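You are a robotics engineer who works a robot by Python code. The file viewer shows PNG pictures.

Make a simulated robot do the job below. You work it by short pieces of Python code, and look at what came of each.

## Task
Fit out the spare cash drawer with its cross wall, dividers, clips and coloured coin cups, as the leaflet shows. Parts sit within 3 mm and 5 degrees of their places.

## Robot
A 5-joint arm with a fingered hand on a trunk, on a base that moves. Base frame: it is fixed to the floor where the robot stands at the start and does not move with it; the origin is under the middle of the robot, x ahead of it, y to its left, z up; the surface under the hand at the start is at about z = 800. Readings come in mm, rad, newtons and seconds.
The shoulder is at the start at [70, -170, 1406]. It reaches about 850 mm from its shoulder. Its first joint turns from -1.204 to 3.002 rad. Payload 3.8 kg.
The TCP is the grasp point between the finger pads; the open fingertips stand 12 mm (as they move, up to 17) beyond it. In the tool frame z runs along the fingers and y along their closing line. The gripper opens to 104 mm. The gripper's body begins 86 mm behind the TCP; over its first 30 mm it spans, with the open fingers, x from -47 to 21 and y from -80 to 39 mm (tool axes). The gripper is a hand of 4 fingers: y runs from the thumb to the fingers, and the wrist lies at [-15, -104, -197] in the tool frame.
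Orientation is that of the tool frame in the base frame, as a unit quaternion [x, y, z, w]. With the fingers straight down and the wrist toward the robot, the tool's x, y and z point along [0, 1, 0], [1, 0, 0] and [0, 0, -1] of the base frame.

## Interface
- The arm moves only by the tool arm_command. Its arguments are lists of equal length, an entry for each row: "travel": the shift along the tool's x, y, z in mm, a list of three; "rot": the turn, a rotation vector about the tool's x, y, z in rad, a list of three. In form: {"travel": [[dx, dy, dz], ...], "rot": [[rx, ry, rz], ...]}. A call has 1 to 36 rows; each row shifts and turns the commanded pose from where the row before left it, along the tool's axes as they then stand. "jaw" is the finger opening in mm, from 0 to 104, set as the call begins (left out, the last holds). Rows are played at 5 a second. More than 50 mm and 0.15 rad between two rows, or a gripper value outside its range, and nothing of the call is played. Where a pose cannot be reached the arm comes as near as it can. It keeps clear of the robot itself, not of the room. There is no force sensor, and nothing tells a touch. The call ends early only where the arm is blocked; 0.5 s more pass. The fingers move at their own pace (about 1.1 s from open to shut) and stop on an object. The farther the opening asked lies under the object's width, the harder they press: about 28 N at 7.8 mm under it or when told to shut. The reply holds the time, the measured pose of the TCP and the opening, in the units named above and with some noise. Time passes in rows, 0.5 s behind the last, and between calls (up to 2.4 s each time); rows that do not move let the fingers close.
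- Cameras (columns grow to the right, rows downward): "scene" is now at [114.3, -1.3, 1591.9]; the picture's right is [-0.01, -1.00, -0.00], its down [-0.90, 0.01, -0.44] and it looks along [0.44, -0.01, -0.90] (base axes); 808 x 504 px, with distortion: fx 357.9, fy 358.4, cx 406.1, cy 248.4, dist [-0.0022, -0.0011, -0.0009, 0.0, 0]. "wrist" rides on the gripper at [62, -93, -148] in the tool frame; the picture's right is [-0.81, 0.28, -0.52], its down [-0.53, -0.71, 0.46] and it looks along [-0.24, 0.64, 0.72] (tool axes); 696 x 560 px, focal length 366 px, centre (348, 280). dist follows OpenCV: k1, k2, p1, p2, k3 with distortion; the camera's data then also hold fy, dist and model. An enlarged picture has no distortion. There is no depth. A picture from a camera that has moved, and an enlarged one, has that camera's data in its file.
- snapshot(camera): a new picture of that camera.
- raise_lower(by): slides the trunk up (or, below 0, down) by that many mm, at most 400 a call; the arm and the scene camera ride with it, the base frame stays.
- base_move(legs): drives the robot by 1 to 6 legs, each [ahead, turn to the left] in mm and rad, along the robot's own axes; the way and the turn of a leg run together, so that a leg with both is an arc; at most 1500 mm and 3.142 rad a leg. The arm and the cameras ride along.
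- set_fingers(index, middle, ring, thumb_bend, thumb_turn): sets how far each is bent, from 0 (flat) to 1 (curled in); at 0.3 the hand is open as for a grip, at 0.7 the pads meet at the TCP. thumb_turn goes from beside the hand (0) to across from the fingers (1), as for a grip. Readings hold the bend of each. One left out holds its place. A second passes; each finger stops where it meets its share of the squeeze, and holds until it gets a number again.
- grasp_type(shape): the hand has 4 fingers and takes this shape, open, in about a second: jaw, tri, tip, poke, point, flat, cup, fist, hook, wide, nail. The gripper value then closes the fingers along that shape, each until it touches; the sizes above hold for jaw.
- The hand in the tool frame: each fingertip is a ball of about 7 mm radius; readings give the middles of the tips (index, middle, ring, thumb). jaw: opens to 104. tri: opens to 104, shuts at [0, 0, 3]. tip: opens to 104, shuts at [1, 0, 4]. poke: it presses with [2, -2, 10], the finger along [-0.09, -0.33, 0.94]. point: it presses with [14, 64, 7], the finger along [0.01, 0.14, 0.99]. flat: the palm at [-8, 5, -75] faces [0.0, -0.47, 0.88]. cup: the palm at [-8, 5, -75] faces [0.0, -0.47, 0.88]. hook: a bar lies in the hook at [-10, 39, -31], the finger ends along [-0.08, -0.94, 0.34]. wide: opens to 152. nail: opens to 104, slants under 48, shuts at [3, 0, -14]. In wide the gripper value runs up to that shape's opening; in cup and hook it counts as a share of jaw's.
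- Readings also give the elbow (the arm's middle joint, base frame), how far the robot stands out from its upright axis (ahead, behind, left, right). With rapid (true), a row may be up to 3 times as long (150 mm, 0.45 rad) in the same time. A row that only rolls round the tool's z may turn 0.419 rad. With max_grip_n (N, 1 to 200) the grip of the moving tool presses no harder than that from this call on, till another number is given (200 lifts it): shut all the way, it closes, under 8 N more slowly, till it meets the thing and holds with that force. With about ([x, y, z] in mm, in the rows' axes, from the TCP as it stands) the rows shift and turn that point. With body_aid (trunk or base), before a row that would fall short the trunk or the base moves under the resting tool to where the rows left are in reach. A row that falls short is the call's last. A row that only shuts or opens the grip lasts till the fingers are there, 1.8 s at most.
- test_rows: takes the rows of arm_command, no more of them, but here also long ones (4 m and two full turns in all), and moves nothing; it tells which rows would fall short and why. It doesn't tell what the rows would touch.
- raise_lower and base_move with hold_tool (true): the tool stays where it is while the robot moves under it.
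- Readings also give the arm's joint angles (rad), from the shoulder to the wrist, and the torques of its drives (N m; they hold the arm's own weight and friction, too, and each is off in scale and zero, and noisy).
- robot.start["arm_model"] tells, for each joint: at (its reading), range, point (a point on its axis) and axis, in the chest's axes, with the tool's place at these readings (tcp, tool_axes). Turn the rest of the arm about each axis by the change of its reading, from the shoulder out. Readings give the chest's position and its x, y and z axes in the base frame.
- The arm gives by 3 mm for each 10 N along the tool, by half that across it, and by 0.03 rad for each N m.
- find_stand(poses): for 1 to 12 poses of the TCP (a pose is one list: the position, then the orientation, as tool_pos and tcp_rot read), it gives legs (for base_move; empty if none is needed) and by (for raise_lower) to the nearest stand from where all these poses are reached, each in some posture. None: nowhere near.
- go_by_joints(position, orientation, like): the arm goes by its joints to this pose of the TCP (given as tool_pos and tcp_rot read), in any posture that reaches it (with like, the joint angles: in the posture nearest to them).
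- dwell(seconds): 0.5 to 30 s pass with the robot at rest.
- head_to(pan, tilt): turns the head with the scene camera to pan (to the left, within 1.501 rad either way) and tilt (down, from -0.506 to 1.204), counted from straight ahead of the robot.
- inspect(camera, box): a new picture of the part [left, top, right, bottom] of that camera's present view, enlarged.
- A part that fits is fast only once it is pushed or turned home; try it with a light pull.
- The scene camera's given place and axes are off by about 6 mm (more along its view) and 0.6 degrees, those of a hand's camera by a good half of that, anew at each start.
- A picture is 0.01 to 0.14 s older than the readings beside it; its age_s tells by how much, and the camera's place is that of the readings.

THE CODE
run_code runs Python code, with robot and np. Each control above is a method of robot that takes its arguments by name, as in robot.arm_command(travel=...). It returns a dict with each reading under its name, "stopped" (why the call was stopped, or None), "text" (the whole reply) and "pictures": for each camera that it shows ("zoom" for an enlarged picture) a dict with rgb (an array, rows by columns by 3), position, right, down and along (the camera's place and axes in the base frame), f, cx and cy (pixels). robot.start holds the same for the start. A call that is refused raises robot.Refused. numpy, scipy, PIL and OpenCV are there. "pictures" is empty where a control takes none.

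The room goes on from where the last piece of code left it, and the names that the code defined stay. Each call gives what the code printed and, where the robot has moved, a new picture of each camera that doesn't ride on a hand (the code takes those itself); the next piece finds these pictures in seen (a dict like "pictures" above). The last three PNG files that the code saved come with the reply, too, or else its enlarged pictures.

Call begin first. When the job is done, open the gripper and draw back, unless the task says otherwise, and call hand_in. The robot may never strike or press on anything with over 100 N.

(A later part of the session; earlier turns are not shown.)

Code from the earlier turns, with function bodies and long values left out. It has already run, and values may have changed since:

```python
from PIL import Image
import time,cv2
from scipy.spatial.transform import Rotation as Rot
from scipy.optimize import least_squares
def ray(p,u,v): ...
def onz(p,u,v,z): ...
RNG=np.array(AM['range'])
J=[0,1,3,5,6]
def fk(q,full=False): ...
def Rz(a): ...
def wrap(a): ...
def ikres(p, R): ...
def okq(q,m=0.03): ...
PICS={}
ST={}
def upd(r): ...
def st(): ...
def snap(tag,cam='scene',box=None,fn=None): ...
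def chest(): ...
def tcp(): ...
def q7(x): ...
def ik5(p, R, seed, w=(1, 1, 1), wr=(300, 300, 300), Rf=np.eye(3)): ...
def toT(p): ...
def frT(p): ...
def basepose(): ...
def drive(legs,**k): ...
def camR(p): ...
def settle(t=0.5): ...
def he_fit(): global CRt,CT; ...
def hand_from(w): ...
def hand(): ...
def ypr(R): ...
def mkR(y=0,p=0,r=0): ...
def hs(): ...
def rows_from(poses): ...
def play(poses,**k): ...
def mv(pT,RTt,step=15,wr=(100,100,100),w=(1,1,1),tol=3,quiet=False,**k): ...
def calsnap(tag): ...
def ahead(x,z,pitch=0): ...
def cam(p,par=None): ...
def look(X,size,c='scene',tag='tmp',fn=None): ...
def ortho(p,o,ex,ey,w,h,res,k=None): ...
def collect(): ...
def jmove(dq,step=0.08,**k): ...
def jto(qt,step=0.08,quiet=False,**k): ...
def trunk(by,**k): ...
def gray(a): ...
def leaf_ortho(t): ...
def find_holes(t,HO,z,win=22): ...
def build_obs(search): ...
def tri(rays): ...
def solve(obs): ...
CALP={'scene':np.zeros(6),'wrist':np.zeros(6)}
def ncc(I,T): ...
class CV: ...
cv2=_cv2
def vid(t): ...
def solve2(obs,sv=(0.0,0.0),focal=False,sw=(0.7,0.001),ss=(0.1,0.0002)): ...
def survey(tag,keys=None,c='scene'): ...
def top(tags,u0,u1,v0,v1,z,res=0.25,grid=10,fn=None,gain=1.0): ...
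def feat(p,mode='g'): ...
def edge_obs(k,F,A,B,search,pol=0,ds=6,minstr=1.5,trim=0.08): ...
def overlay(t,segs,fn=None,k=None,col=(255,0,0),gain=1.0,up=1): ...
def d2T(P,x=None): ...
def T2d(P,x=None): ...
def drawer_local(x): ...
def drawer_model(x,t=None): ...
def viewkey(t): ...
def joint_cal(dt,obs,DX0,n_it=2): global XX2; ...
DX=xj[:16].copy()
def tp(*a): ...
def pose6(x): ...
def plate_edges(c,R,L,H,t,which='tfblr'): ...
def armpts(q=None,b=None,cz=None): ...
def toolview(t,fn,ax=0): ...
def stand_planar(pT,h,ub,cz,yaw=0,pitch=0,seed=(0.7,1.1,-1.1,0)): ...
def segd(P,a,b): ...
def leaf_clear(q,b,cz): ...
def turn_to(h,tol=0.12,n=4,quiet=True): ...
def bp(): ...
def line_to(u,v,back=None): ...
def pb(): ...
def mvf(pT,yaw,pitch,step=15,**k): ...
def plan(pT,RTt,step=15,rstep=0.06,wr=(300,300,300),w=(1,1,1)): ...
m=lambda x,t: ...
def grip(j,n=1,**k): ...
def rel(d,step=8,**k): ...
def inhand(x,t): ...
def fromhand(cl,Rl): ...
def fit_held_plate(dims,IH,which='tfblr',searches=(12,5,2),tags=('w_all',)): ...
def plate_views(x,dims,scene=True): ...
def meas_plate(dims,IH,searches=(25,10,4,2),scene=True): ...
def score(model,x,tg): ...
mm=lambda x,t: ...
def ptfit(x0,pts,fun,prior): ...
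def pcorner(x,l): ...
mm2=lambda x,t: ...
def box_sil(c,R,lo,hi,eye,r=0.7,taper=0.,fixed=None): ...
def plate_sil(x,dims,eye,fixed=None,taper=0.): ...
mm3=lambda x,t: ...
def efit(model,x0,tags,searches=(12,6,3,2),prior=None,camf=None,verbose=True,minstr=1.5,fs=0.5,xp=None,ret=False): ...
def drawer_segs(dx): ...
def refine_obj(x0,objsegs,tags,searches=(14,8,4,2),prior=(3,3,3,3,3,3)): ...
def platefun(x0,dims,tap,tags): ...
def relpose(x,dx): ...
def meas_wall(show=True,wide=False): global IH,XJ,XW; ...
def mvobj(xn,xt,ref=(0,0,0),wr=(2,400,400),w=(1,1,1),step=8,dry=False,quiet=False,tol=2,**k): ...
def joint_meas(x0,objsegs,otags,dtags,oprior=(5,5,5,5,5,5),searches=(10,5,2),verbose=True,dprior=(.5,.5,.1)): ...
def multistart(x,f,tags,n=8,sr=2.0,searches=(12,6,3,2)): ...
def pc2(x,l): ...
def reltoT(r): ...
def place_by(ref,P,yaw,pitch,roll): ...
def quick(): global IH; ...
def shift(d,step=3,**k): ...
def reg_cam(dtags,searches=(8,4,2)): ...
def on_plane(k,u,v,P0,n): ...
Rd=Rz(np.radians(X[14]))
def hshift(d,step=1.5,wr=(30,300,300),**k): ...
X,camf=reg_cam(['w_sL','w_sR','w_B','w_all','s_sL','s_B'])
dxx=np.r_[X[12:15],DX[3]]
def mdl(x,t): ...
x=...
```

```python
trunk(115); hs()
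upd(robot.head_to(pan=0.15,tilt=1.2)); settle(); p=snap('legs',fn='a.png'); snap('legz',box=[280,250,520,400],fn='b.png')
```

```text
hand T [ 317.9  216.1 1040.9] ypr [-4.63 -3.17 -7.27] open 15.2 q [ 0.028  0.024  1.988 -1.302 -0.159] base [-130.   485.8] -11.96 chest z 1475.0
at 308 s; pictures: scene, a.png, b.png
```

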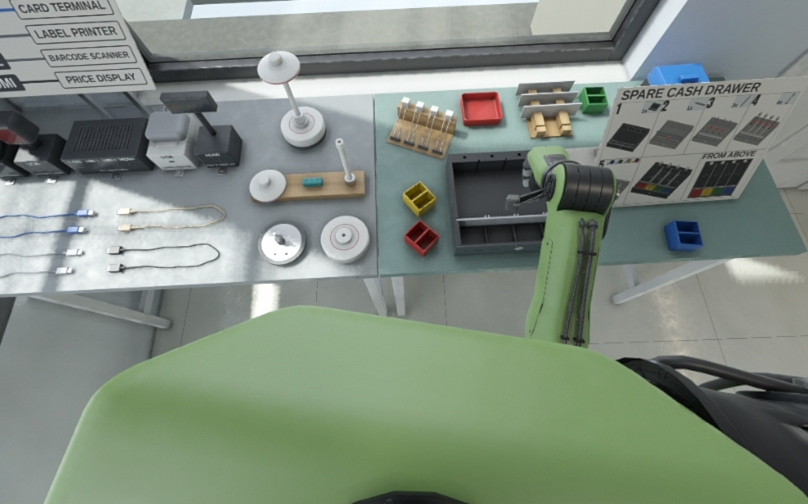

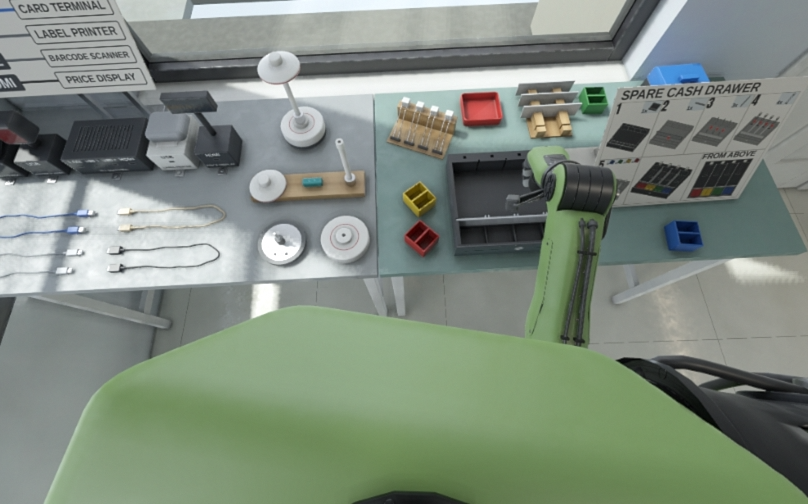

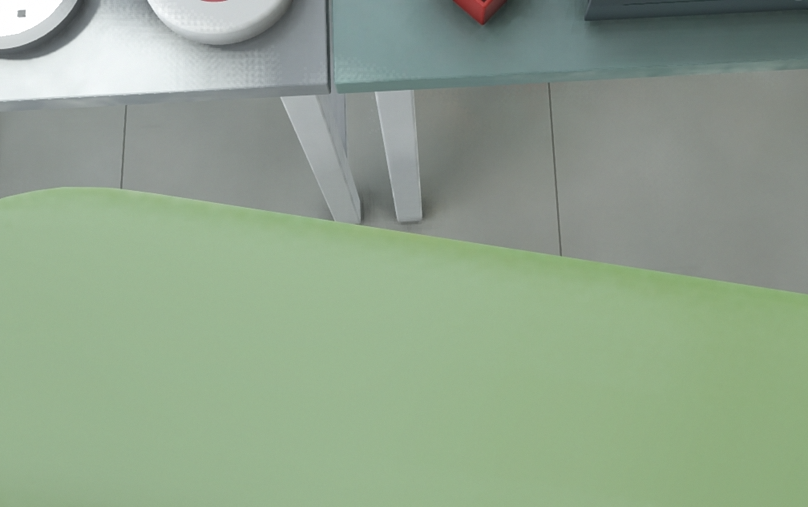

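```python
k=cam(PICS['legs']); 
for uv in[(396,316),(406,316),(383,316),(614,302),(170,325)]: print('foot',onz(k,*uv,0).round())
print('table edge',onz(k,380,274,799).round(),onz(k,800,253,799).round())
for t,pts in(('c2',[(362,500),(378,484),(440,484),(457,500)]),('c4',[(357,458),(371,440),(428,430),(446,443)])):
    P=PICS[t]; k=cam(P); s=P['st']; C=np.array(s['chest position']); CR=np.array(s['chest axes']).T
    print(t,[((frT(onz(k,*uv,250))-C)@CR)[:2].round() for uv in pts])
def best_planar(pT,h,ub,czs=(1350,1300,1250,1200,1170)):
    for cz in czs:
        q,b,e=stand_planar(np.array(pT,float),h,ub,cz)
        if e<0.01 and q[3]>0.45: return cz,q,b,leaf_clear(q,b,cz)
for u in(686,728,770):
    for h in(-6,-9,-12):
        for ub in(0,25,50):
            r_=best_planar([u,32,846],h,ub)
            if r_: print(u,h,ub,r_[0],r_[1][J],r_[2][:2].round(),r_[3].round()); break
```

```text
foot [279. 522.   0.]
foot [277. 476.   0.]
foot [283. 582.   0.]
foot [ 285. -492.    0.]
foot [ 296. 1563.    0.]
table edge [238. 533. 799.] [ 230. -521.  799.]
c2 [array([200., 159.]), array([244., 109.]), array([246., -98.]), array([ 202., -151.])]
c4 [array([205., 156.]), array([250., 101.]), array([ 242., -102.]), array([ 190., -155.])]
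686 -6 0 1350 [ 0.787  0.     0.576 -0.712 -0.131] [  0. 264.] [167. -17.  12. 107. 163.  84.]
686 -9 0 1300 [ 0.796  0.     0.736 -0.877 -0.197] [  0. 304.] [159.  -6.  16. 108. 163.  86.]
686 -12 0 1300 [ 0.897  0.     0.535 -0.769 -0.263] [  0. 346.] [173.   4.  21. 109. 163.  88.]
728 -6 0 1250 [ 0.938  0.     0.633 -0.921 -0.131] [  0. 269.] [114. -12.  49. 143. 199. 120.]
728 -9 0 1200 [ 1.009  0.     0.663 -1.017 -0.197] [  0. 311.] [110.   1.  52. 144. 199. 121.]
728 -12 0 1170 [ 1.12   0.     0.534 -0.991 -0.263] [  0. 355.] [121.  14.  55. 145. 199. 123.]
770 -6 25 1200 [ 1.034  0.     0.611 -0.996 -0.131] [ 25. 270.] [ 72.  -7.  89. 180. 235. 157.]
770 -9 25 1170 [ 1.137  0.     0.5   -0.982 -0.197] [ 25. 314.] [ 82.   7.  91. 180. 235. 158.]
770 -12 50 1200 [ 1.061  0.     0.553 -0.951 -0.263] [ 50. 353.] [ 96.  22.  93. 181. 235. 160.]
at 308 s; pictures: none, as the robot has not moved
```

```python
def base_clear(b):
    "least gap between base or trunk and the table's feet and edge"
    out=[]
    for f_ in[(278,476),(278,522),(283,560),(283,605),(285,-470),(285,-515)]:
        d=Rz(b[2])[:2,:2].T@(np.array(f_)-b[:2]); d=np.abs(d)
        out.append(max(d[0]-265,d[1]-265,(d[0]+d[1]-362)/1.414))
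    return min(out)
def trunk_gap(b):
    # torso taken as +-135 deep, +-190 wide
    pts=np.array([[135,110],[135,-110],[70,190],[70,-190],[-135,190],[-135,-190]])@Rz(b[2])[:2,:2].T+b[:2]
    return 235-pts[:,0].max()
def solve_cz(pT,R,b,seed=None,czs=np.arange(1000,1485,20.)):
    Rb=Rz(b[2]); Rc=Rb.T@R; pc=Rb.T@(np.array(pT)-[b[0],b[1],0]); out=[]; prev=None
    for cz in czs:
        cur=ikres(pc-[0,0,cz],Rc)
        if prev is not None:
            for i in range(4):
                if cur[i][0]*prev[i][0]<0 and np.abs(cur[i][1]-prev[i][1]).max()<0.6:
                    t=prev[i][0]/(prev[i][0]-cur[i][0]); q=prev[i][1]*(1-t)+cur[i][1]*t
                    if okq(q,0.0): out.append((cz-(czs[1]-czs[0])*(1-t),q))
        prev=cur
    return out
def margin(q): return min(min(q[j]-RNG[j,0],RNG[j,1]-q[j]) for j in J)
def constraint_dir(q,b,ref=np.zeros(3)):
    "direction (du,dv,dz,ru,rv,rz; mm and degrees) that the five joints cannot follow, scaled to dz"
    _,p0,R0_=armpts(q,b,0); Jm=[]
    for j in J:
        dq=q.copy(); dq[j]+=1e-5; _,p,R=armpts(dq,b,0); Jm.append(np.r_[p+R@ref-p0-R0_@ref,np.degrees(Rot.from_matrix(R@R0_.T).as_rotvec())]/1e-5)
    n=np.linalg.svd(np.array(Jm))[2][-1]; return n/np.linalg.norm(n[:3])*np.sign(n[2])
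Rpl=Rz(np.radians(90))@mkR(0,0,-7.5)
t0=time.time()
for h in(20,35,50,65):
    for x,y in[(350,-300),(400,-350),(450,-350),(450,-420),(400,-450),(480,-400),(350,-500),(500,-450)]:
        pT=np.array([430,192,849.]); bb=np.r_[pT[:2]-Rz(np.radians(h))[:2,:2]@[x,y],np.radians(h)]
        for cz,q in solve_cz(pT,Rpl,bb,czs=np.arange(1000,1485,30.)):
            print(h,(x,y),bb[:2].round(),'cz',round(cz),q[J].round(2),'marg',round(margin(q),2),'gaps',round(base_clear(bb)),round(trunk_gap(bb)),leaf_clear(q,bb,cz).min().round(),constraint_dir(q,bb).round(2))
print(time.time()-t0)
```

```text
20 (350, -300) [ -1. 354.] cz 1246 [-0.98  1.92  2.03  0.14  0.83] marg 0.18 gaps 39 72 72.0 [-0.39 -0.55  0.73 -0.48 -0.49 -0.2 ]
20 (400, -350) [-66. 384.] cz 1223 [-0.93  1.98  1.81  0.38  0.91] marg 0.23 gaps 89 136 72.0 [-0.58 -0.42  0.7  -1.31 -0.96 -0.49]
20 (450, -350) [-113.  367.] cz 1165 [-0.82  2.11  1.74  0.5   1.06] marg 0.33 gaps 139 183 72.0 [-0.69 -0.46  0.57 -1.68 -1.3  -0.73]
20 (450, -420) [-137.  433.] cz 1173 [-0.88  2.04  1.5   0.7   0.98] marg 0.27 gaps 139 207 72.0 [-0.78 -0.22  0.58 -2.25 -1.58 -0.88]
20 (400, -450) [-100.  478.] cz 1227 [-0.98  1.92  1.46  0.7   0.82] marg 0.17 gaps 89 170 71.0 [-0.71 -0.1   0.7  -2.18 -1.44 -0.78]
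20 (480, -400) [-158.  404.] cz 1126 [-0.8   2.13  1.52  0.73  1.09] marg 0.35 gaps 169 228 72.0 [-0.82 -0.31  0.48 -2.32 -1.74 -1.01]
20 (350, -500) [-70. 542.] cz 1256 [-1.06  1.8   1.32  0.82  0.69] marg 0.1 gaps 68 140 71.0 [-0.67  0.09  0.74 -2.4  -1.5  -0.83]
20 (500, -450) [-194.  444.] cz 1070 [-0.77  2.16  1.27  0.99  1.13] marg 0.38 gaps 189 264 72.0 [-0.93 -0.14  0.33 -2.81 -2.16 -1.28]
35 (350, -300) [-29. 237.] cz 1248 [-0.95  1.82  2.12 -0.08  0.96] marg 0.2 gaps 123 90 72.0 [-0.18 -0.66  0.73  0.14 -0.03  0.03]
35 (400, -350) [-98. 249.] cz 1232 [-0.9   1.91  1.9   0.15  1.06] marg 0.25 gaps 173 160 72.0 [-0.38 -0.58  0.72 -0.64 -0.6  -0.32]
35 (450, -350) [-139.  221.] cz 1181 [-0.82  2.05  1.84  0.24  1.22] marg 0.33 gaps 223 201 72.0 [-0.47 -0.62  0.63 -1.1  -0.91 -0.56]
35 (450, -420) [-180.  278.] cz 1194 [-0.87  1.98  1.61  0.46  1.13] marg 0.29 gaps 223 241 72.0 [-0.63 -0.43  0.65 -1.49 -1.39 -0.81]
35 (400, -450) [-156.  331.] cz 1243 [-0.94  1.83  1.56  0.48  0.97] marg 0.21 gaps 173 217 72.0 [-0.6  -0.31  0.74 -1.33 -1.38 -0.76]
35 (480, -400) [-193.  244.] cz 1154 [-0.8   2.07  1.62  0.47  1.25] marg 0.35 gaps 253 254 72.0 [-0.64 -0.51  0.57 -1.63 -1.49 -0.92]
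35 (350, -500) [-143.  401.] cz 1273 [-1.01  1.71  1.41  0.61  0.84] marg 0.15 gaps 146 205 72.0 [-0.62 -0.12  0.77 -1.49 -1.65 -0.91]
35 (500, -450) [-238.  274.] cz 1118 [-0.79  2.09  1.4   0.69  1.27] marg 0.36 gaps 273 299 72.0 [-0.79 -0.38  0.48 -2.03 -2.03 -1.24]
50 (350, -300) [-25. 117.] cz 1244 [-0.92  1.75  2.22 -0.33  1.11] marg 0.23 gaps 205 69 64.0 [ 0.08 -0.71  0.7   0.52  0.65  0.38]
50 (400, -350) [-95. 111.] cz 1236 [-0.89  1.85  2.   -0.1   1.22] marg 0.26 gaps 255 140 71.0 [-0.13 -0.67  0.73 -0.24  0.03 -0.01]
50 (450, -350) [-127.   72.] cz 1191 [-0.82  2.02  1.93 -0.01  1.4 ] marg 0.33 gaps 305 172 72.0 [-0.2  -0.7   0.68 -0.92 -0.29 -0.3 ]
50 (450, -420) [-181.  117.] cz 1209 [-0.86  1.93  1.71  0.2   1.3 ] marg 0.29 gaps 305 225 72.0 [-0.41 -0.59  0.7  -0.98 -0.9  -0.57]
50 (400, -450) [-172.  175.] cz 1257 [-0.92  1.76  1.65  0.24  1.13] marg 0.23 gaps 255 216 72.0 [-0.43 -0.49  0.76 -0.58 -1.   -0.55]
50 (480, -400) [-185.   81.] cz 1174 [-0.82  2.04  1.72  0.2   1.42] marg 0.33 gaps 335 229 72.0 [-0.4  -0.65  0.65 -1.3  -0.98 -0.7 ]
50 (350, -500) [-178.  245.] cz 1290 [-0.97  1.62  1.5   0.39  0.98] marg 0.19 gaps 218 222 72.0 [-0.51 -0.33  0.8  -0.54 -1.48 -0.81]
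50 (500, -450) [-236.   98.] cz 1150 [-0.81  2.05  1.52  0.4   1.43] marg 0.34 gaps 355 281 72.0 [-0.58 -0.57  0.59 -1.55 -1.61 -1.06]
65 (350, -300) [10.  2.] cz 1231 [-0.9   1.74  2.32 -0.59  1.31] marg 0.19 gaps 278 23 44.0 [ 0.36 -0.66  0.66  0.38  1.5   0.8 ]
65 (400, -350) [-56. -23.] cz 1232 [-0.88  1.85  2.09 -0.36  1.42] marg 0.27 gaps 281 89 65.0 [ 0.14 -0.66  0.74 -0.4   0.79  0.33]
65 (450, -350) [-77. -68.] cz 1195 [-0.85  2.05  2.02 -0.27  1.63] marg 0.31 gaps 246 111 69.0 [ 0.07 -0.67  0.74 -1.48  0.28 -0.14]
65 (450, -420) [-141.  -38.] cz 1218 [-0.87  1.92  1.8  -0.06  1.5 ] marg 0.28 gaps 303 174 71.0 [-0.15 -0.65  0.75 -1.   -0.26 -0.31]
65 (400, -450) [-147.   20.] cz 1264 [-0.91  1.72  1.75 -0.01  1.29] marg 0.25 gaps 328 180 72.0 [-0.2  -0.6   0.78 -0.12 -0.36 -0.21]
65 (480, -400) [-135.  -74.] cz 1188 [-0.85  2.05  1.82 -0.06  1.63] marg 0.31 gaps 283 169 71.0 [-0.13 -0.67  0.73 -1.61 -0.44 -0.55]
65 (350, -500) [-171.   86.] cz 1303 [-0.93  1.55  1.58  0.15  1.12] marg 0.22 gaps 299 204 72.0 [-0.33 -0.5   0.8   0.34 -1.02 -0.52]
65 (500, -450) [-189.  -71.] cz 1173 [-0.85  2.05  1.62  0.13  1.63] marg 0.31 gaps 333 222 72.0 [-0.32 -0.66  0.68 -1.61 -1.1  -0.9 ]
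1.0256764888763428
at 308 s; pictures: none, as the robot has not moved
```

```python
def goto(u,v,h,lead=120):
    hh=np.radians(h); e=np.array([np.cos(hh),np.sin(hh)]); b=basepose(); d=np.array([u,v])-b[:2]
    al=d@e; lat=d@[-e[1],e[0]]
    if not(al>30 and abs(lat)<0.25*al):
        pre=np.array([u,v])-lead*e; d=pre-b[:2]; a=np.arctan2(d[1],d[0])
        cf=abs(wrap(a-b[2]))+abs(wrap(a-hh)); cb=abs(wrap(a+np.pi-b[2]))+abs(wrap(a+np.pi-hh))
        line_to(*pre,back=bool(cb<cf)); 
    line_to(u,v,back=False); turn_to(h); settle(); pb()
HOME=np.array([0.10,0,0,2.30,0,-1.755,0])
jto(HOME*1+np.array([0,0,0,0,0,0,-0.22]))
q,bt,e=stand_planar(np.array([686,34,846.]),-10,0,1280); print(q,bt,leaf_clear(q,bt,1280),base_clear(bt))
upd(robot.head_to(pan=-0.25,tilt=0.8))
goto(bt[0],bt[1],-10); hs()
qa=HOME.copy(); qa[6]=-0.22; qb=np.array([-0.92,1.93,0,1.88,0,0.22,0.98])
for s in np.linspace(0,1,11):
    p,R,pts=fk(qa+(qb-qa)*s,True); print(round(s,1),p.round(),ypr(R).round(),pts[3].round())
```

```text
hand T [ 274.1  233.1 1129.5] ypr [-1.53  0.94 -7.83] open 15.2 q [ 0.098  0.     2.3   -1.756 -0.229] base [-130.   485.8] -11.96 chest z 1475.0
[ 0.81   0.     0.     0.78   0.    -0.933 -0.219] [  0.    319.922  -0.175] [155.614  -0.004  18.766 108.662 163.213  86.941] 61.2837995753933
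base [ -0.7 321.3] -10.06
hand T [ 411.2   82.  1129.6] ypr [-0.02  0.93 -7.52] open 15.2 q [ 0.094  0.002  2.302 -1.754 -0.22 ] base [ -0.7 321.3] -10.06 chest z 1474.4
0.0 [ 449. -162. -344.] [10.  1. -8.] [ 133. -169. -335.]
0.1 [ 451. -230. -370.] [  5.  -2. -15.] [  99. -234. -333.]
0.2 [ 450. -292. -384.] [  4.  -6. -21.] [  67. -297. -316.]
0.3 [ 448. -343. -387.] [  6.  -9. -27.] [  41. -355. -284.]
0.4 [ 448. -381. -384.] [ 11. -12. -31.] [  25. -406. -241.]
0.5 [ 448. -405. -378.] [ 18. -12. -34.] [  20. -448. -189.]
0.6 [ 448. -413. -373.] [ 26. -12. -35.] [  29. -480. -133.]
0.7 [ 445. -409. -371.] [ 35. -10. -32.] [  52. -501.  -77.]
0.8 [ 437. -394. -373.] [ 44.  -7. -27.] [  86. -509.  -26.]
0.9 [ 420. -373. -378.] [ 53.  -3. -19.] [ 131. -504.   17.]
1.0 [ 396. -348. -383.] [61.  0. -8.] [ 183. -487.   49.]
at 327 s; pictures: scene
```

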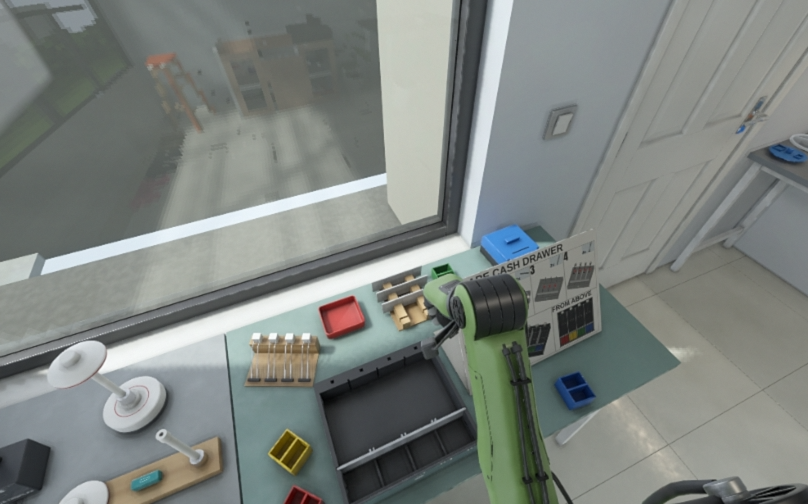

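```python
def aim_planar(pT,cz,yaw=0,pitch=0):
    "heading, for the base as it stands, that puts the flat arm through pT"
    b=basepose()
    def f(x):
        q=np.array([x[0],0,0,x[1],0,x[2],x[3]]); A_,p,R=armpts(q,np.r_[b[:2],x[4]],cz); e=ypr(R)
        return np.r_[p-pT,5*(e[0]-yaw),5*(e[1]-pitch)]
    s=least_squares(f,[0.7,1.0,-1.0,0,b[2]]); x=s.x
    return np.degrees(x[4]),np.array([x[0],0,0,x[1],0,x[2],x[3]])
h,q=aim_planar(np.array([686,44,846.]),1280,-0.15); print(h,q,leaf_clear(q,np.r_[basepose()[:2],np.radians(h)],1280))
turn_to(h); trunk(1280-ST['chest position'][2]); 
mvf([600,62,930],-0.15,0); mvf([686,44,900],-0.15,0)
def lc(): print('leaflet gaps',leaf_clear(np.array(ST['joint angles']),basepose(),ST['chest position'][2]).round())
lc()
snap('w_all','wrist',fn='a.png'); look([686,100,835],90,'wrist',tag='w_L'); look([686,-40,835],100,'wrist',tag='w_R'); look([686,70,840],130,'scene',tag='s_L'); look([533,20,1050],200,'scene',tag='t',fn='b.png')
```

```text
-9.368066233350724 [ 0.798  0.     0.     0.804  0.    -0.946 -0.202] [156.864   7.52   23.995 110.714 164.596  89.937]
 resid [-0. -0. -0.] [ 0. -0.  0.]
hand T [600.1  61.9 929.4] ypr [-0.04  0.08 -6.44] open 15.2 q [ 0.546 -0.009  1.566 -1.457 -0.199] base [  0.3 319.7] -9.36 chest z 1281.5
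 resid [0. 0. 0.] [-0.  0. -0.]
hand T [684.8  44.6 899.9] ypr [-0.18 -0.06 -6.8 ] open 15.2 q [ 0.794 -0.002  0.995 -1.131 -0.199] base [  0.3 319.6] -9.36 chest z 1281.5
leaflet gaps [157.  12.  27.  85. 138.  70.]
at 338 s; pictures: scene, a.png, b.png
```

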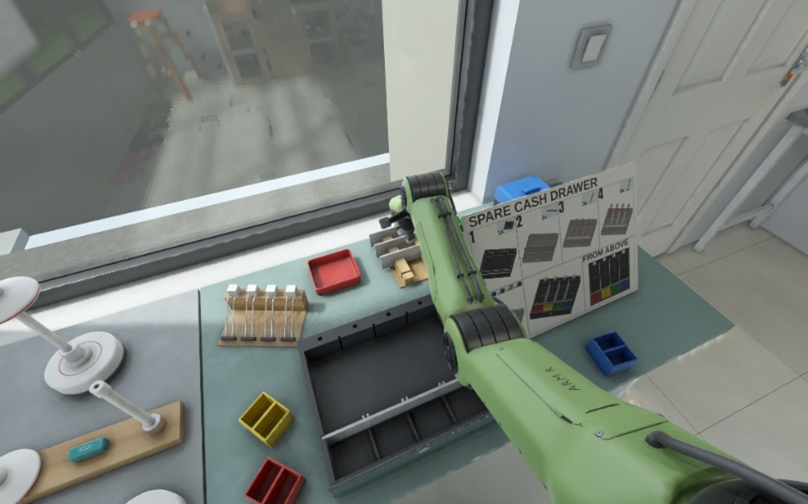

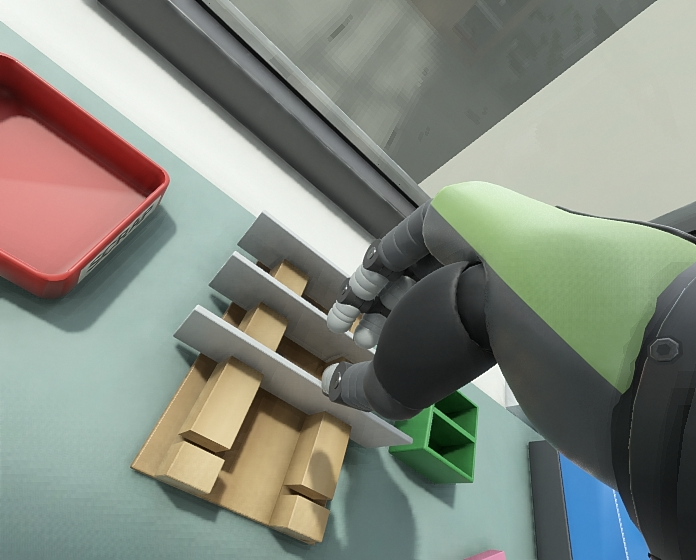

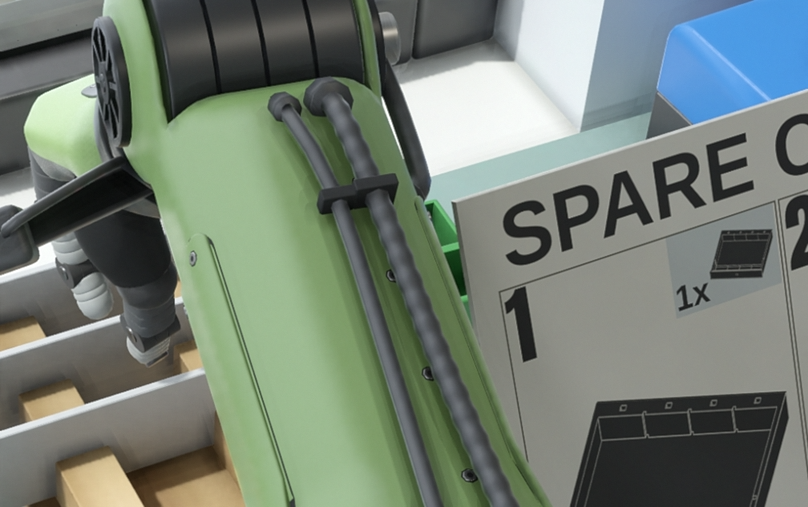

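```python
tg=['w_all','w_L','w_R','s_L','A_rackL','A_rackR','B_rackL','v0_5']
x0=np.r_[686,32,853.7,-0.15,0,0,164,45,3.6,1.5,0,0,0]
EYE={t:cam(PICS[t])['position'] for t in tg}; FX={t:plate_sil(x0,x0[6:9],EYE[t])[1] for t in tg}
def md(x,t):
    fx=FX[t] if t.startswith(('w_','s_')) else [k for k in FX[t] if not(k[0]==1 and k[2]==-1)]
    return plate_sil(x,x[6:9],EYE[t],fx,x[9])[0]
cf=lambda x,t:cam(PICS[t],CALP['wrist']+np.r_[x[10:13],0,0,0]) if PICS[t].get('cam')=='wrist' else cam(PICS[t])
x=efit(md,x0,tg,searches=(12,6,3,2),prior=[3,3,3,1,2,1,3,3,.3,2,1,1,1],camf=cf); print(x.round(2))
Image.fromarray(np.hstack([overlay(t,md(x,t),k=cf(x,t)) for t in('w_L','w_R')])).save('a.png')
```

```text
pts 653 median px 0.2 inl 0.9
[685.42  31.76 854.76   0.25   0.12   0.29 163.23  39.46   3.79   1.35   0.55   0.17   2.25]
at 338 s; pictures: a.png
```

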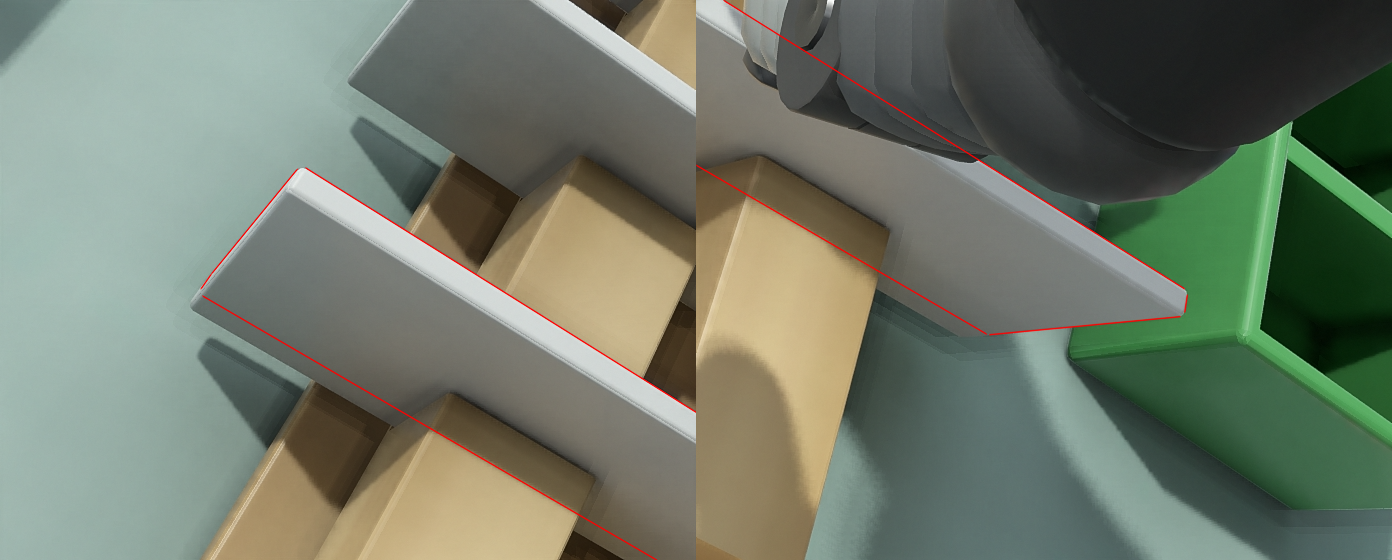

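```python
mvf([685.8,44,846],-0.15,0,step=7); lc()
p,R=hand(); look(p,110,'wrist',tag='t',fn='a.png')
grip(0,max_grip_n=11)
p,R=hand(); look(p,110,'wrist',tag='t',fn='b.png')
```

```text
resid [ 0.  0. -0.] [-0.  0. -0.]
hand T [686.8  42.9 846.3] ypr [-0.22 -0.07 -6.83] open 15.2 q [ 0.796  0.     0.803 -0.942 -0.199] base [  0.3 319.7] -9.36 chest z 1281.5
leaflet gaps [156.   6.  23. 111. 165.  90.]
open 0.2 [0.7, 0.7, 0.99, 0.69, 1.0] [[9.9, 5.2, 4.1], [-9.9, 5.9, 3.1], [-25.3, -7.0, -61.7], [0.1, -7.9, 3.6]]
at 342 s; pictures: scene, a.png, b.png
```

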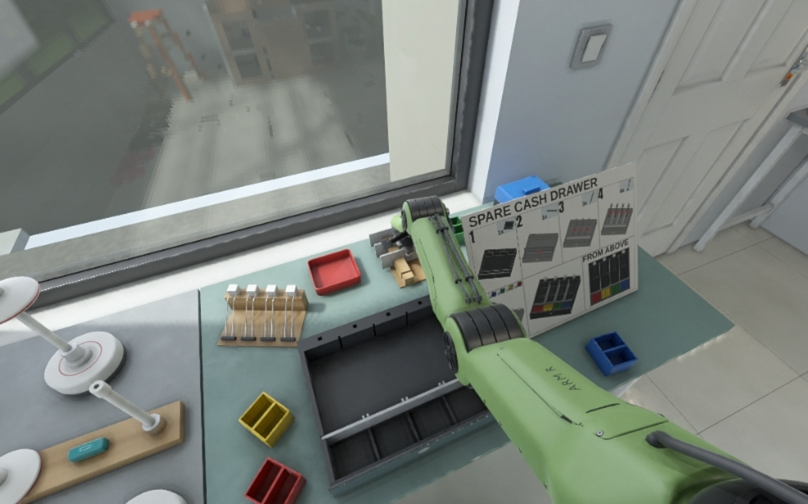

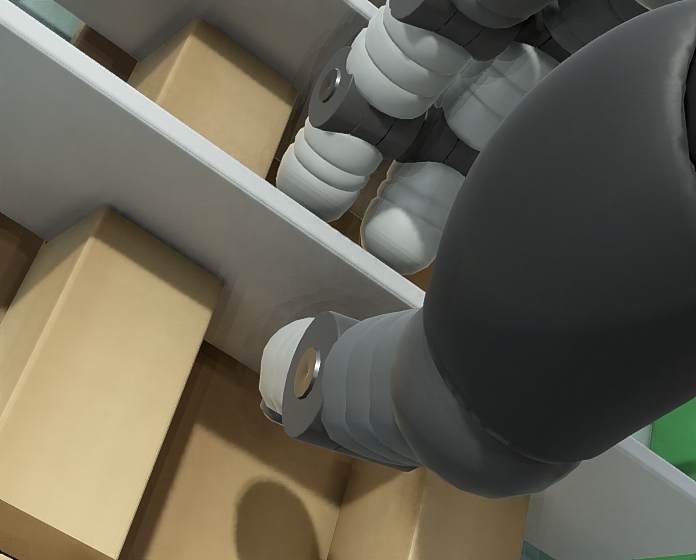

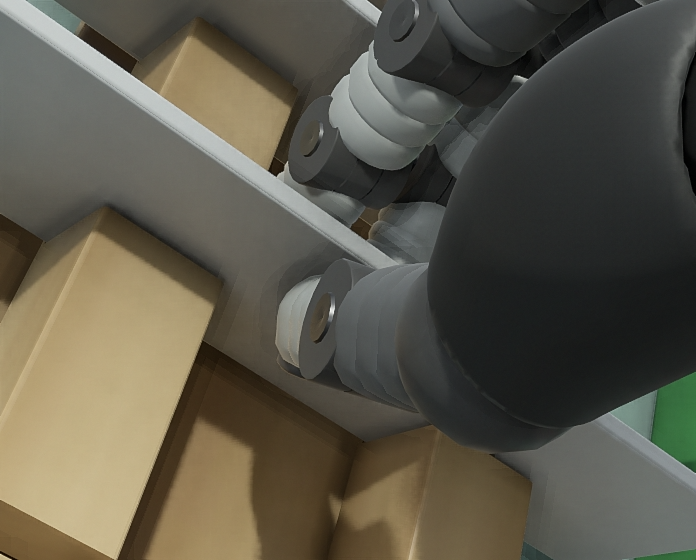

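```python
DD=np.array([163.5,45.5,3.7]); TAPD=1.7
snap('w_all','wrist'); IH=inhand(np.r_[686,31.8,853.8,-0.15,0,0],'w_all')
trunk(25); snap('w_all','wrist'); x=fromhand(*IH); overlay('w_all',platefun(x,DD,TAPD,['w_all'])(x,'w_all'),'a.png')
trunk(100); turn_to(12,tol=2,n=1); settle()
qh=HOME.copy(); qh[6]=-0.2; jto(qh)
def held_views(dims):
    x=fromhand(*IH); c,R=pose6(x); L,H,t=dims; ot=['w_all']; snap('w_all','wrist')
    for nm,y in(('w_L',L/2-20),('w_R',-L/2+15)):
        if look(c+R@np.array([0,y,-H/2]),90,'wrist',tag=nm) is not None: ot.append(nm)
    return x,ot
x,ot=held_views(DD); c,R=pose6(x); look(c+R@[0,50,-20],130,'scene',tag='s_L'); f=platefun(x,DD,TAPD,ot)
x,n=multistart(x,f,['w_all'],n=5); x,n=refine_obj(x,f,ot,searches=(12,6,2)); IH=inhand(x,'w_all'); print(x,n)
Image.fromarray(np.hstack([overlay(t,f(x,t)) for t in('w_L','w_R')])).save('b.png'); overlay('s_L',platefun(x,DD,TAPD,['s_L'])(x,'s_L'),'c.png')
```

```text
hand T [ 472.   253.4 1061.4] ypr [21.07  0.76 -6.84] open 0.1 q [ 0.101  0.     2.299 -1.756 -0.201] base [ -0.1 320.1] 11.88 chest z 1405.8
[ 476.885  243.132 1071.225   25.128    6.048    2.474] 389
at 355 s; pictures: scene, a.png, b.png, c.png
```

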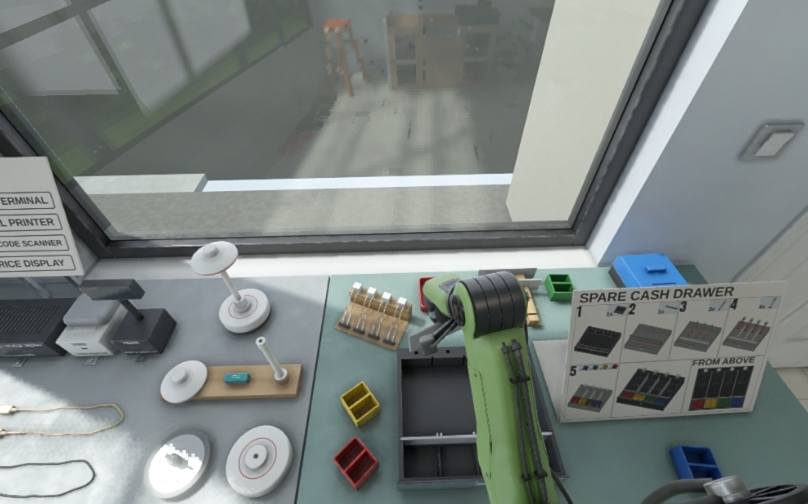

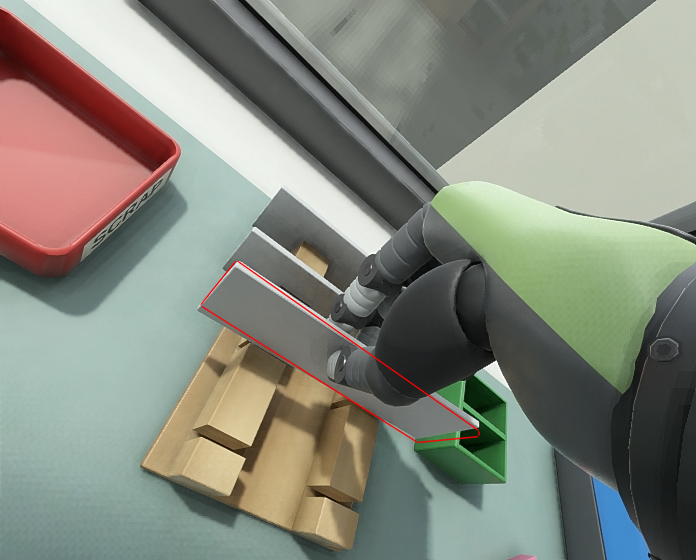

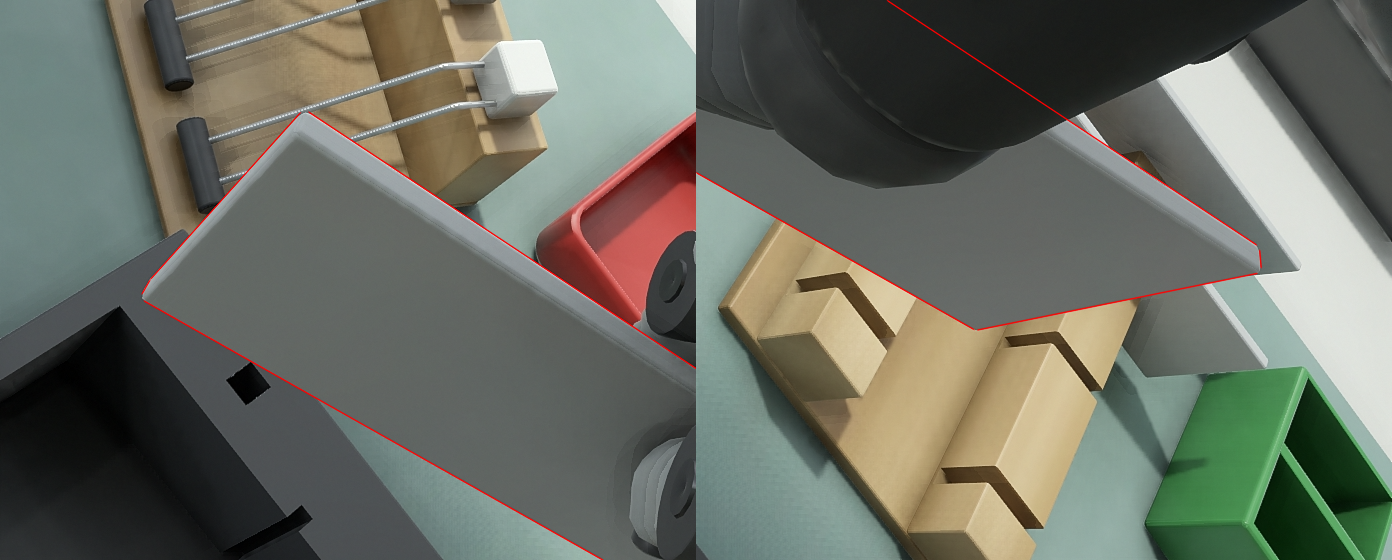

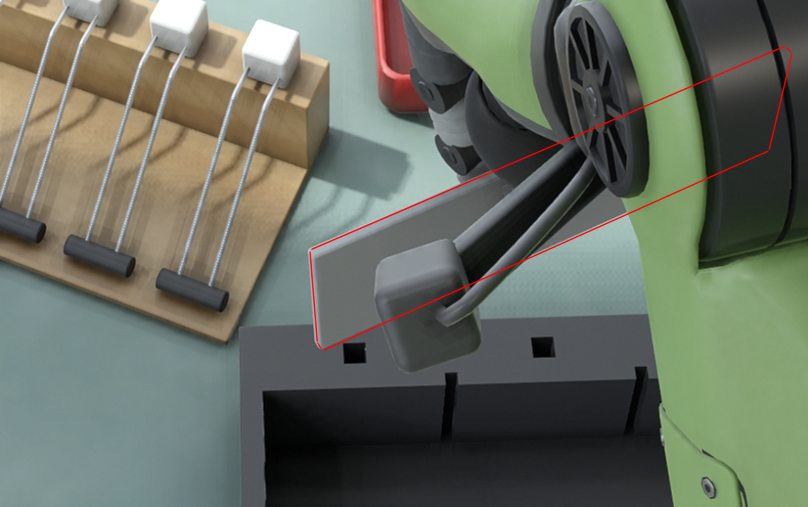

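```python
upd(robot.base_move(legs=[[-80,0]])); turn_to(36,tol=1,n=2); settle(); pb()
def hand_for(xobj):
    c,R=pose6(xobj); Rh=R@IH[1].T; return c-Rh@IH[0],Rh
UD=85.2
def div_target(vv,ztop,du=0): return np.r_[d2T([UD+du,vv,ztop]),90+DX[2],0,0]
ph,Rh=hand_for(div_target(71.5,-3)); print(ph,ypr(Rh))
for h in(28,32,36,40,44):
    bb=np.r_[basepose()[:2],np.radians(h)]
    for cz,q in solve_cz(ph,Rh,bb): print(h,round(cz),q[J].round(2),round(margin(q),2),leaf_clear(q,bb,cz).min().round(),constraint_dir(q,bb).round(2))
```

```text
base [-77.7 303.8] 36.32
[421.998 264.071 846.004] [85.966 -5.439 -8.889]
28 1156 [-0.73  2.    2.12  0.04  1.18] 0.39 119.0 [-0.37 -0.74  0.56 -0.24 -0.4  -0.3 ]
32 1200 [-0.81  1.86  2.07  0.01  1.07] 0.34 119.0 [-0.33 -0.69  0.65 -0.11 -0.32 -0.2 ]
36 1237 [-0.87  1.72  2.02  0.01  0.97] 0.28 119.0 [-0.3  -0.64  0.71  0.07 -0.37 -0.2 ]
40 1268 [-0.91  1.59  1.96  0.02  0.89] 0.24 119.0 [-0.27 -0.59  0.76  0.26 -0.52 -0.3 ]
44 1297 [-0.93  1.47  1.89  0.05  0.81] 0.22 120.0 [-0.26 -0.55  0.79  0.46 -0.77 -0.47]
at 359 s; pictures: scene
```

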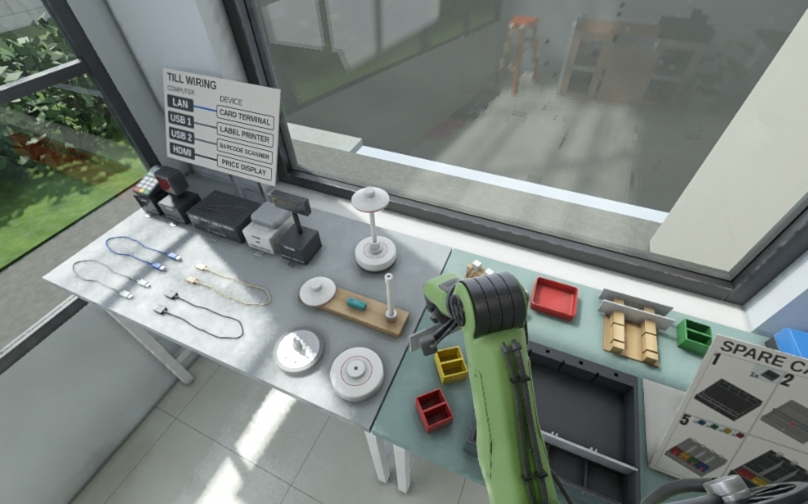

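```python
def path_check(qt,n=12):
    q=np.array(ST['joint angles']); b=basepose(); cz=ST['chest position'][2]
    P=np.array([armpts(q+(qt-q)*s,b,cz)[1] for s in np.linspace(0,1,n)]); lcm=min(leaf_clear(q+(qt-q)*s,b,cz).min() for s in np.linspace(0,1,n))
    print('path: tcp min',P.min(0).round(),'max',P.max(0).round(),'leaflet gap',round(lcm)); return P,lcm
cz,qt=solve_cz(ph,Rh,basepose(),czs=np.arange(1000,1485,10.))[0]; print(cz,qt)
P,l=path_check(qt)
if P[:,2].min()>970 and l>25:
    jto(qt)
    upd(robot.head_to(pan=-0.7,tilt=1.0)); settle(); snap('w_all','wrist',fn='a.png'); print(ST['fingertips'])
```

```text
1239.1949988162226 [-0.874  1.71   0.     2.014  0.     0.01   0.962]
path: tcp min [ 380.  252. 1012.] max [ 500.  439. 1060.] leaflet gap 184
hand T [ 423.8  263.8 1012.9] ypr [85.95 -5.49 -8.73] open 0.1 q [-0.873  1.712  2.009  0.019  0.969] base [-77.6 303.8] 36.32 chest z 1405.1
[[11.0, 4.1, 3.8], [-9.0, 6.2, 3.6], [-25.3, -4.5, -65.3], [-0.3, -8.2, 3.1]]
at 368 s; pictures: scene, a.png
```

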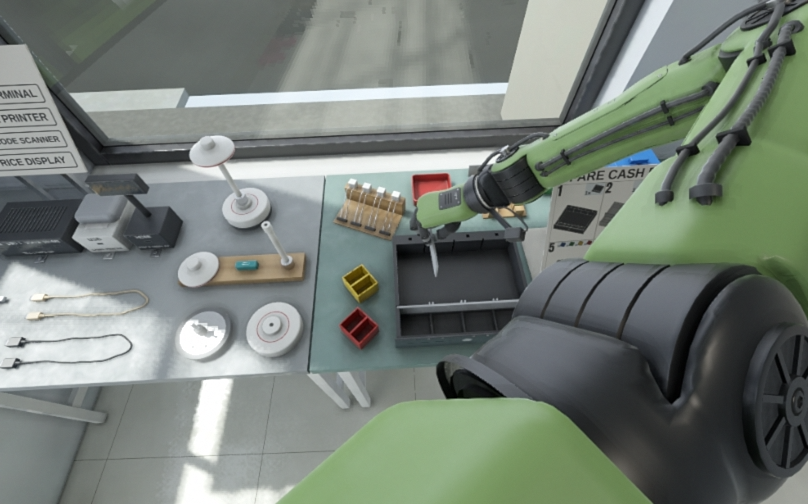

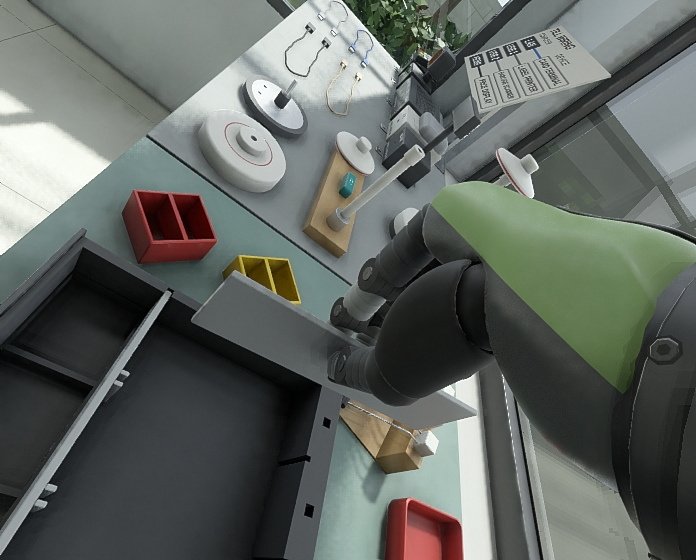

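```python
trunk(-85)
def meas_div(vv,show=True,wide=False,fitdims=False):
    global IH,XW,XJ,DD,TAPD
    x,ot=held_views(DD); f=platefun(x,DD,TAPD,ot)
    x,n=multistart(x,f,['w_all'],n=4 if wide else 1); x,n=refine_obj(x,f,ot,searches=(10,5,2)); c,R=pose6(x); L,H,t=DD
    for nm,y in(('s_F',L/2-25),('s_R',-L/2+25)):
        if look(c+R@np.array([0,y,-H/2]),100,'scene',tag=nm) is not None: ot.append(nm)
    dt=list(ot)
    for nm,P,cm,s in(('w_sF',[8,vv,0],'wrist',80),('w_sB',[165,vv,0],'wrist',90),('w_B',[20,140,0],'wrist',160),('s_sF',[8,vv,0],'scene',100),('s_sB',[165,vv,0],'scene',100),('s_B',[60,130,0],'scene',200)):
        if look(d2T(P),s,cm,tag=nm) is not None: dt.append(nm)
    f=platefun(x,DD,TAPD,ot)
    XJ,model,camf=joint_meas(x,f,ot,dt,searches=(10,5,3,2)); XW=XJ[:6]
    if fitdims:
        EYE={t:cam(PICS[t])['position'] for t in ot}; FX={t:plate_sil(XW,DD,EYE[t])[1] for t in ot}
        y=efit(lambda x,t:plate_sil(x,x[6:9],EYE[t],FX[t],x[9])[0],np.r_[XW,DD,TAPD],ot,searches=(5,3,2),prior=[3]*6+[2,2,.5,1],camf=lambda x,t:camf(XJ,t)); print('dims',y.round(2))
    c,R=pose6(XW); p,Rh=hand(); IH=(Rh.T@(c-p),Rh.T@R)
    r=relpose(XW,XJ[12:15]); c,R=pose6(r)
    print('div rel',r.round(2),'jit',XJ[6:9].round(1),'drawer',XJ[12:15].round(2))
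    print(' bottom front',(c+R@[0,L/2-TAPD,-H]).round(2),'back',(c+R@[0,-L/2+TAPD,-H]).round(2))
    if show:
        f2=platefun(XW,DD,TAPD,dt); M=lambda t:f2(XW,t)+drawer_segs(XJ[12:15])
        Image.fromarray(np.hstack([overlay(t,M(t),k=camf(XJ,t),gain=1.3) for t in('w_sF','w_sB') if t in dt])).save('a.png')
        Image.fromarray(np.hstack([overlay(t,M(t),k=camf(XJ,t),gain=1.3)[:,150:660] for t in('s_sF','s_sB') if t in dt])).save('b.png')
    return r
r=meas_div(71.5,wide=True,fitdims=True)
def dtop(t,u0,u1,v0,v1,z,res,k=None,grid=2,gain=1.):
    dxx=np.r_[XJ[12:15],DX[3]]; Rd=Rz(np.radians(dxx[2]))
    out=ortho(PICS[t],d2T([u1,v1,z],dxx),-Rd[:,1],-Rd[:,0],v1-v0,u1-u0,res,k); out=np.clip(out*float(gain),0,255).astype(np.uint8)
    for u in np.arange(np.ceil(u0/grid)*grid,u1,grid):
        y=int(round((u1-u)/res)); cv2.line(out,(0,y),(8,y),(255,255,0),1); cv2.putText(out,'%d'%u,(10,y+4),0,0.35,(255,255,0),1)
    for v in np.arange(np.ceil(v0/grid)*grid,v1,grid):
        x=int(round((v1-v)/res)); cv2.line(out,(x,0),(x,8),(255,255,0),1); cv2.putText(out,'%d'%v,(x-10,20),0,0.35,(255,255,0),1)
    return out
Image.fromarray(np.hstack([dtop('w_sF',-6,14,59,84,-3.2,0.05,cam(PICS['w_sF'],CALP['wrist']+XJ[6:12])),dtop('s_sF',-6,14,59,84,-3.2,0.05)])).save('c.png')
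```

```text
pts 2427 median px 0.25 inl 0.86
pts 551 median px 0.08 inl 0.96
dims [434.94 264.21 937.08  92.92   0.67  -0.48 163.26  45.97   3.86   1.46]
div rel [87.24 72.77 77.87 93.14  1.17 -0.39] jit [-1.1 -0.4 -0.5] drawer [347.42 191.71  -0.18]
 bottom front [ 7.67 67.46 31.85] back [167.52  76.25  32.92]
at 370 s; pictures: scene, a.png, b.png, c.png
```

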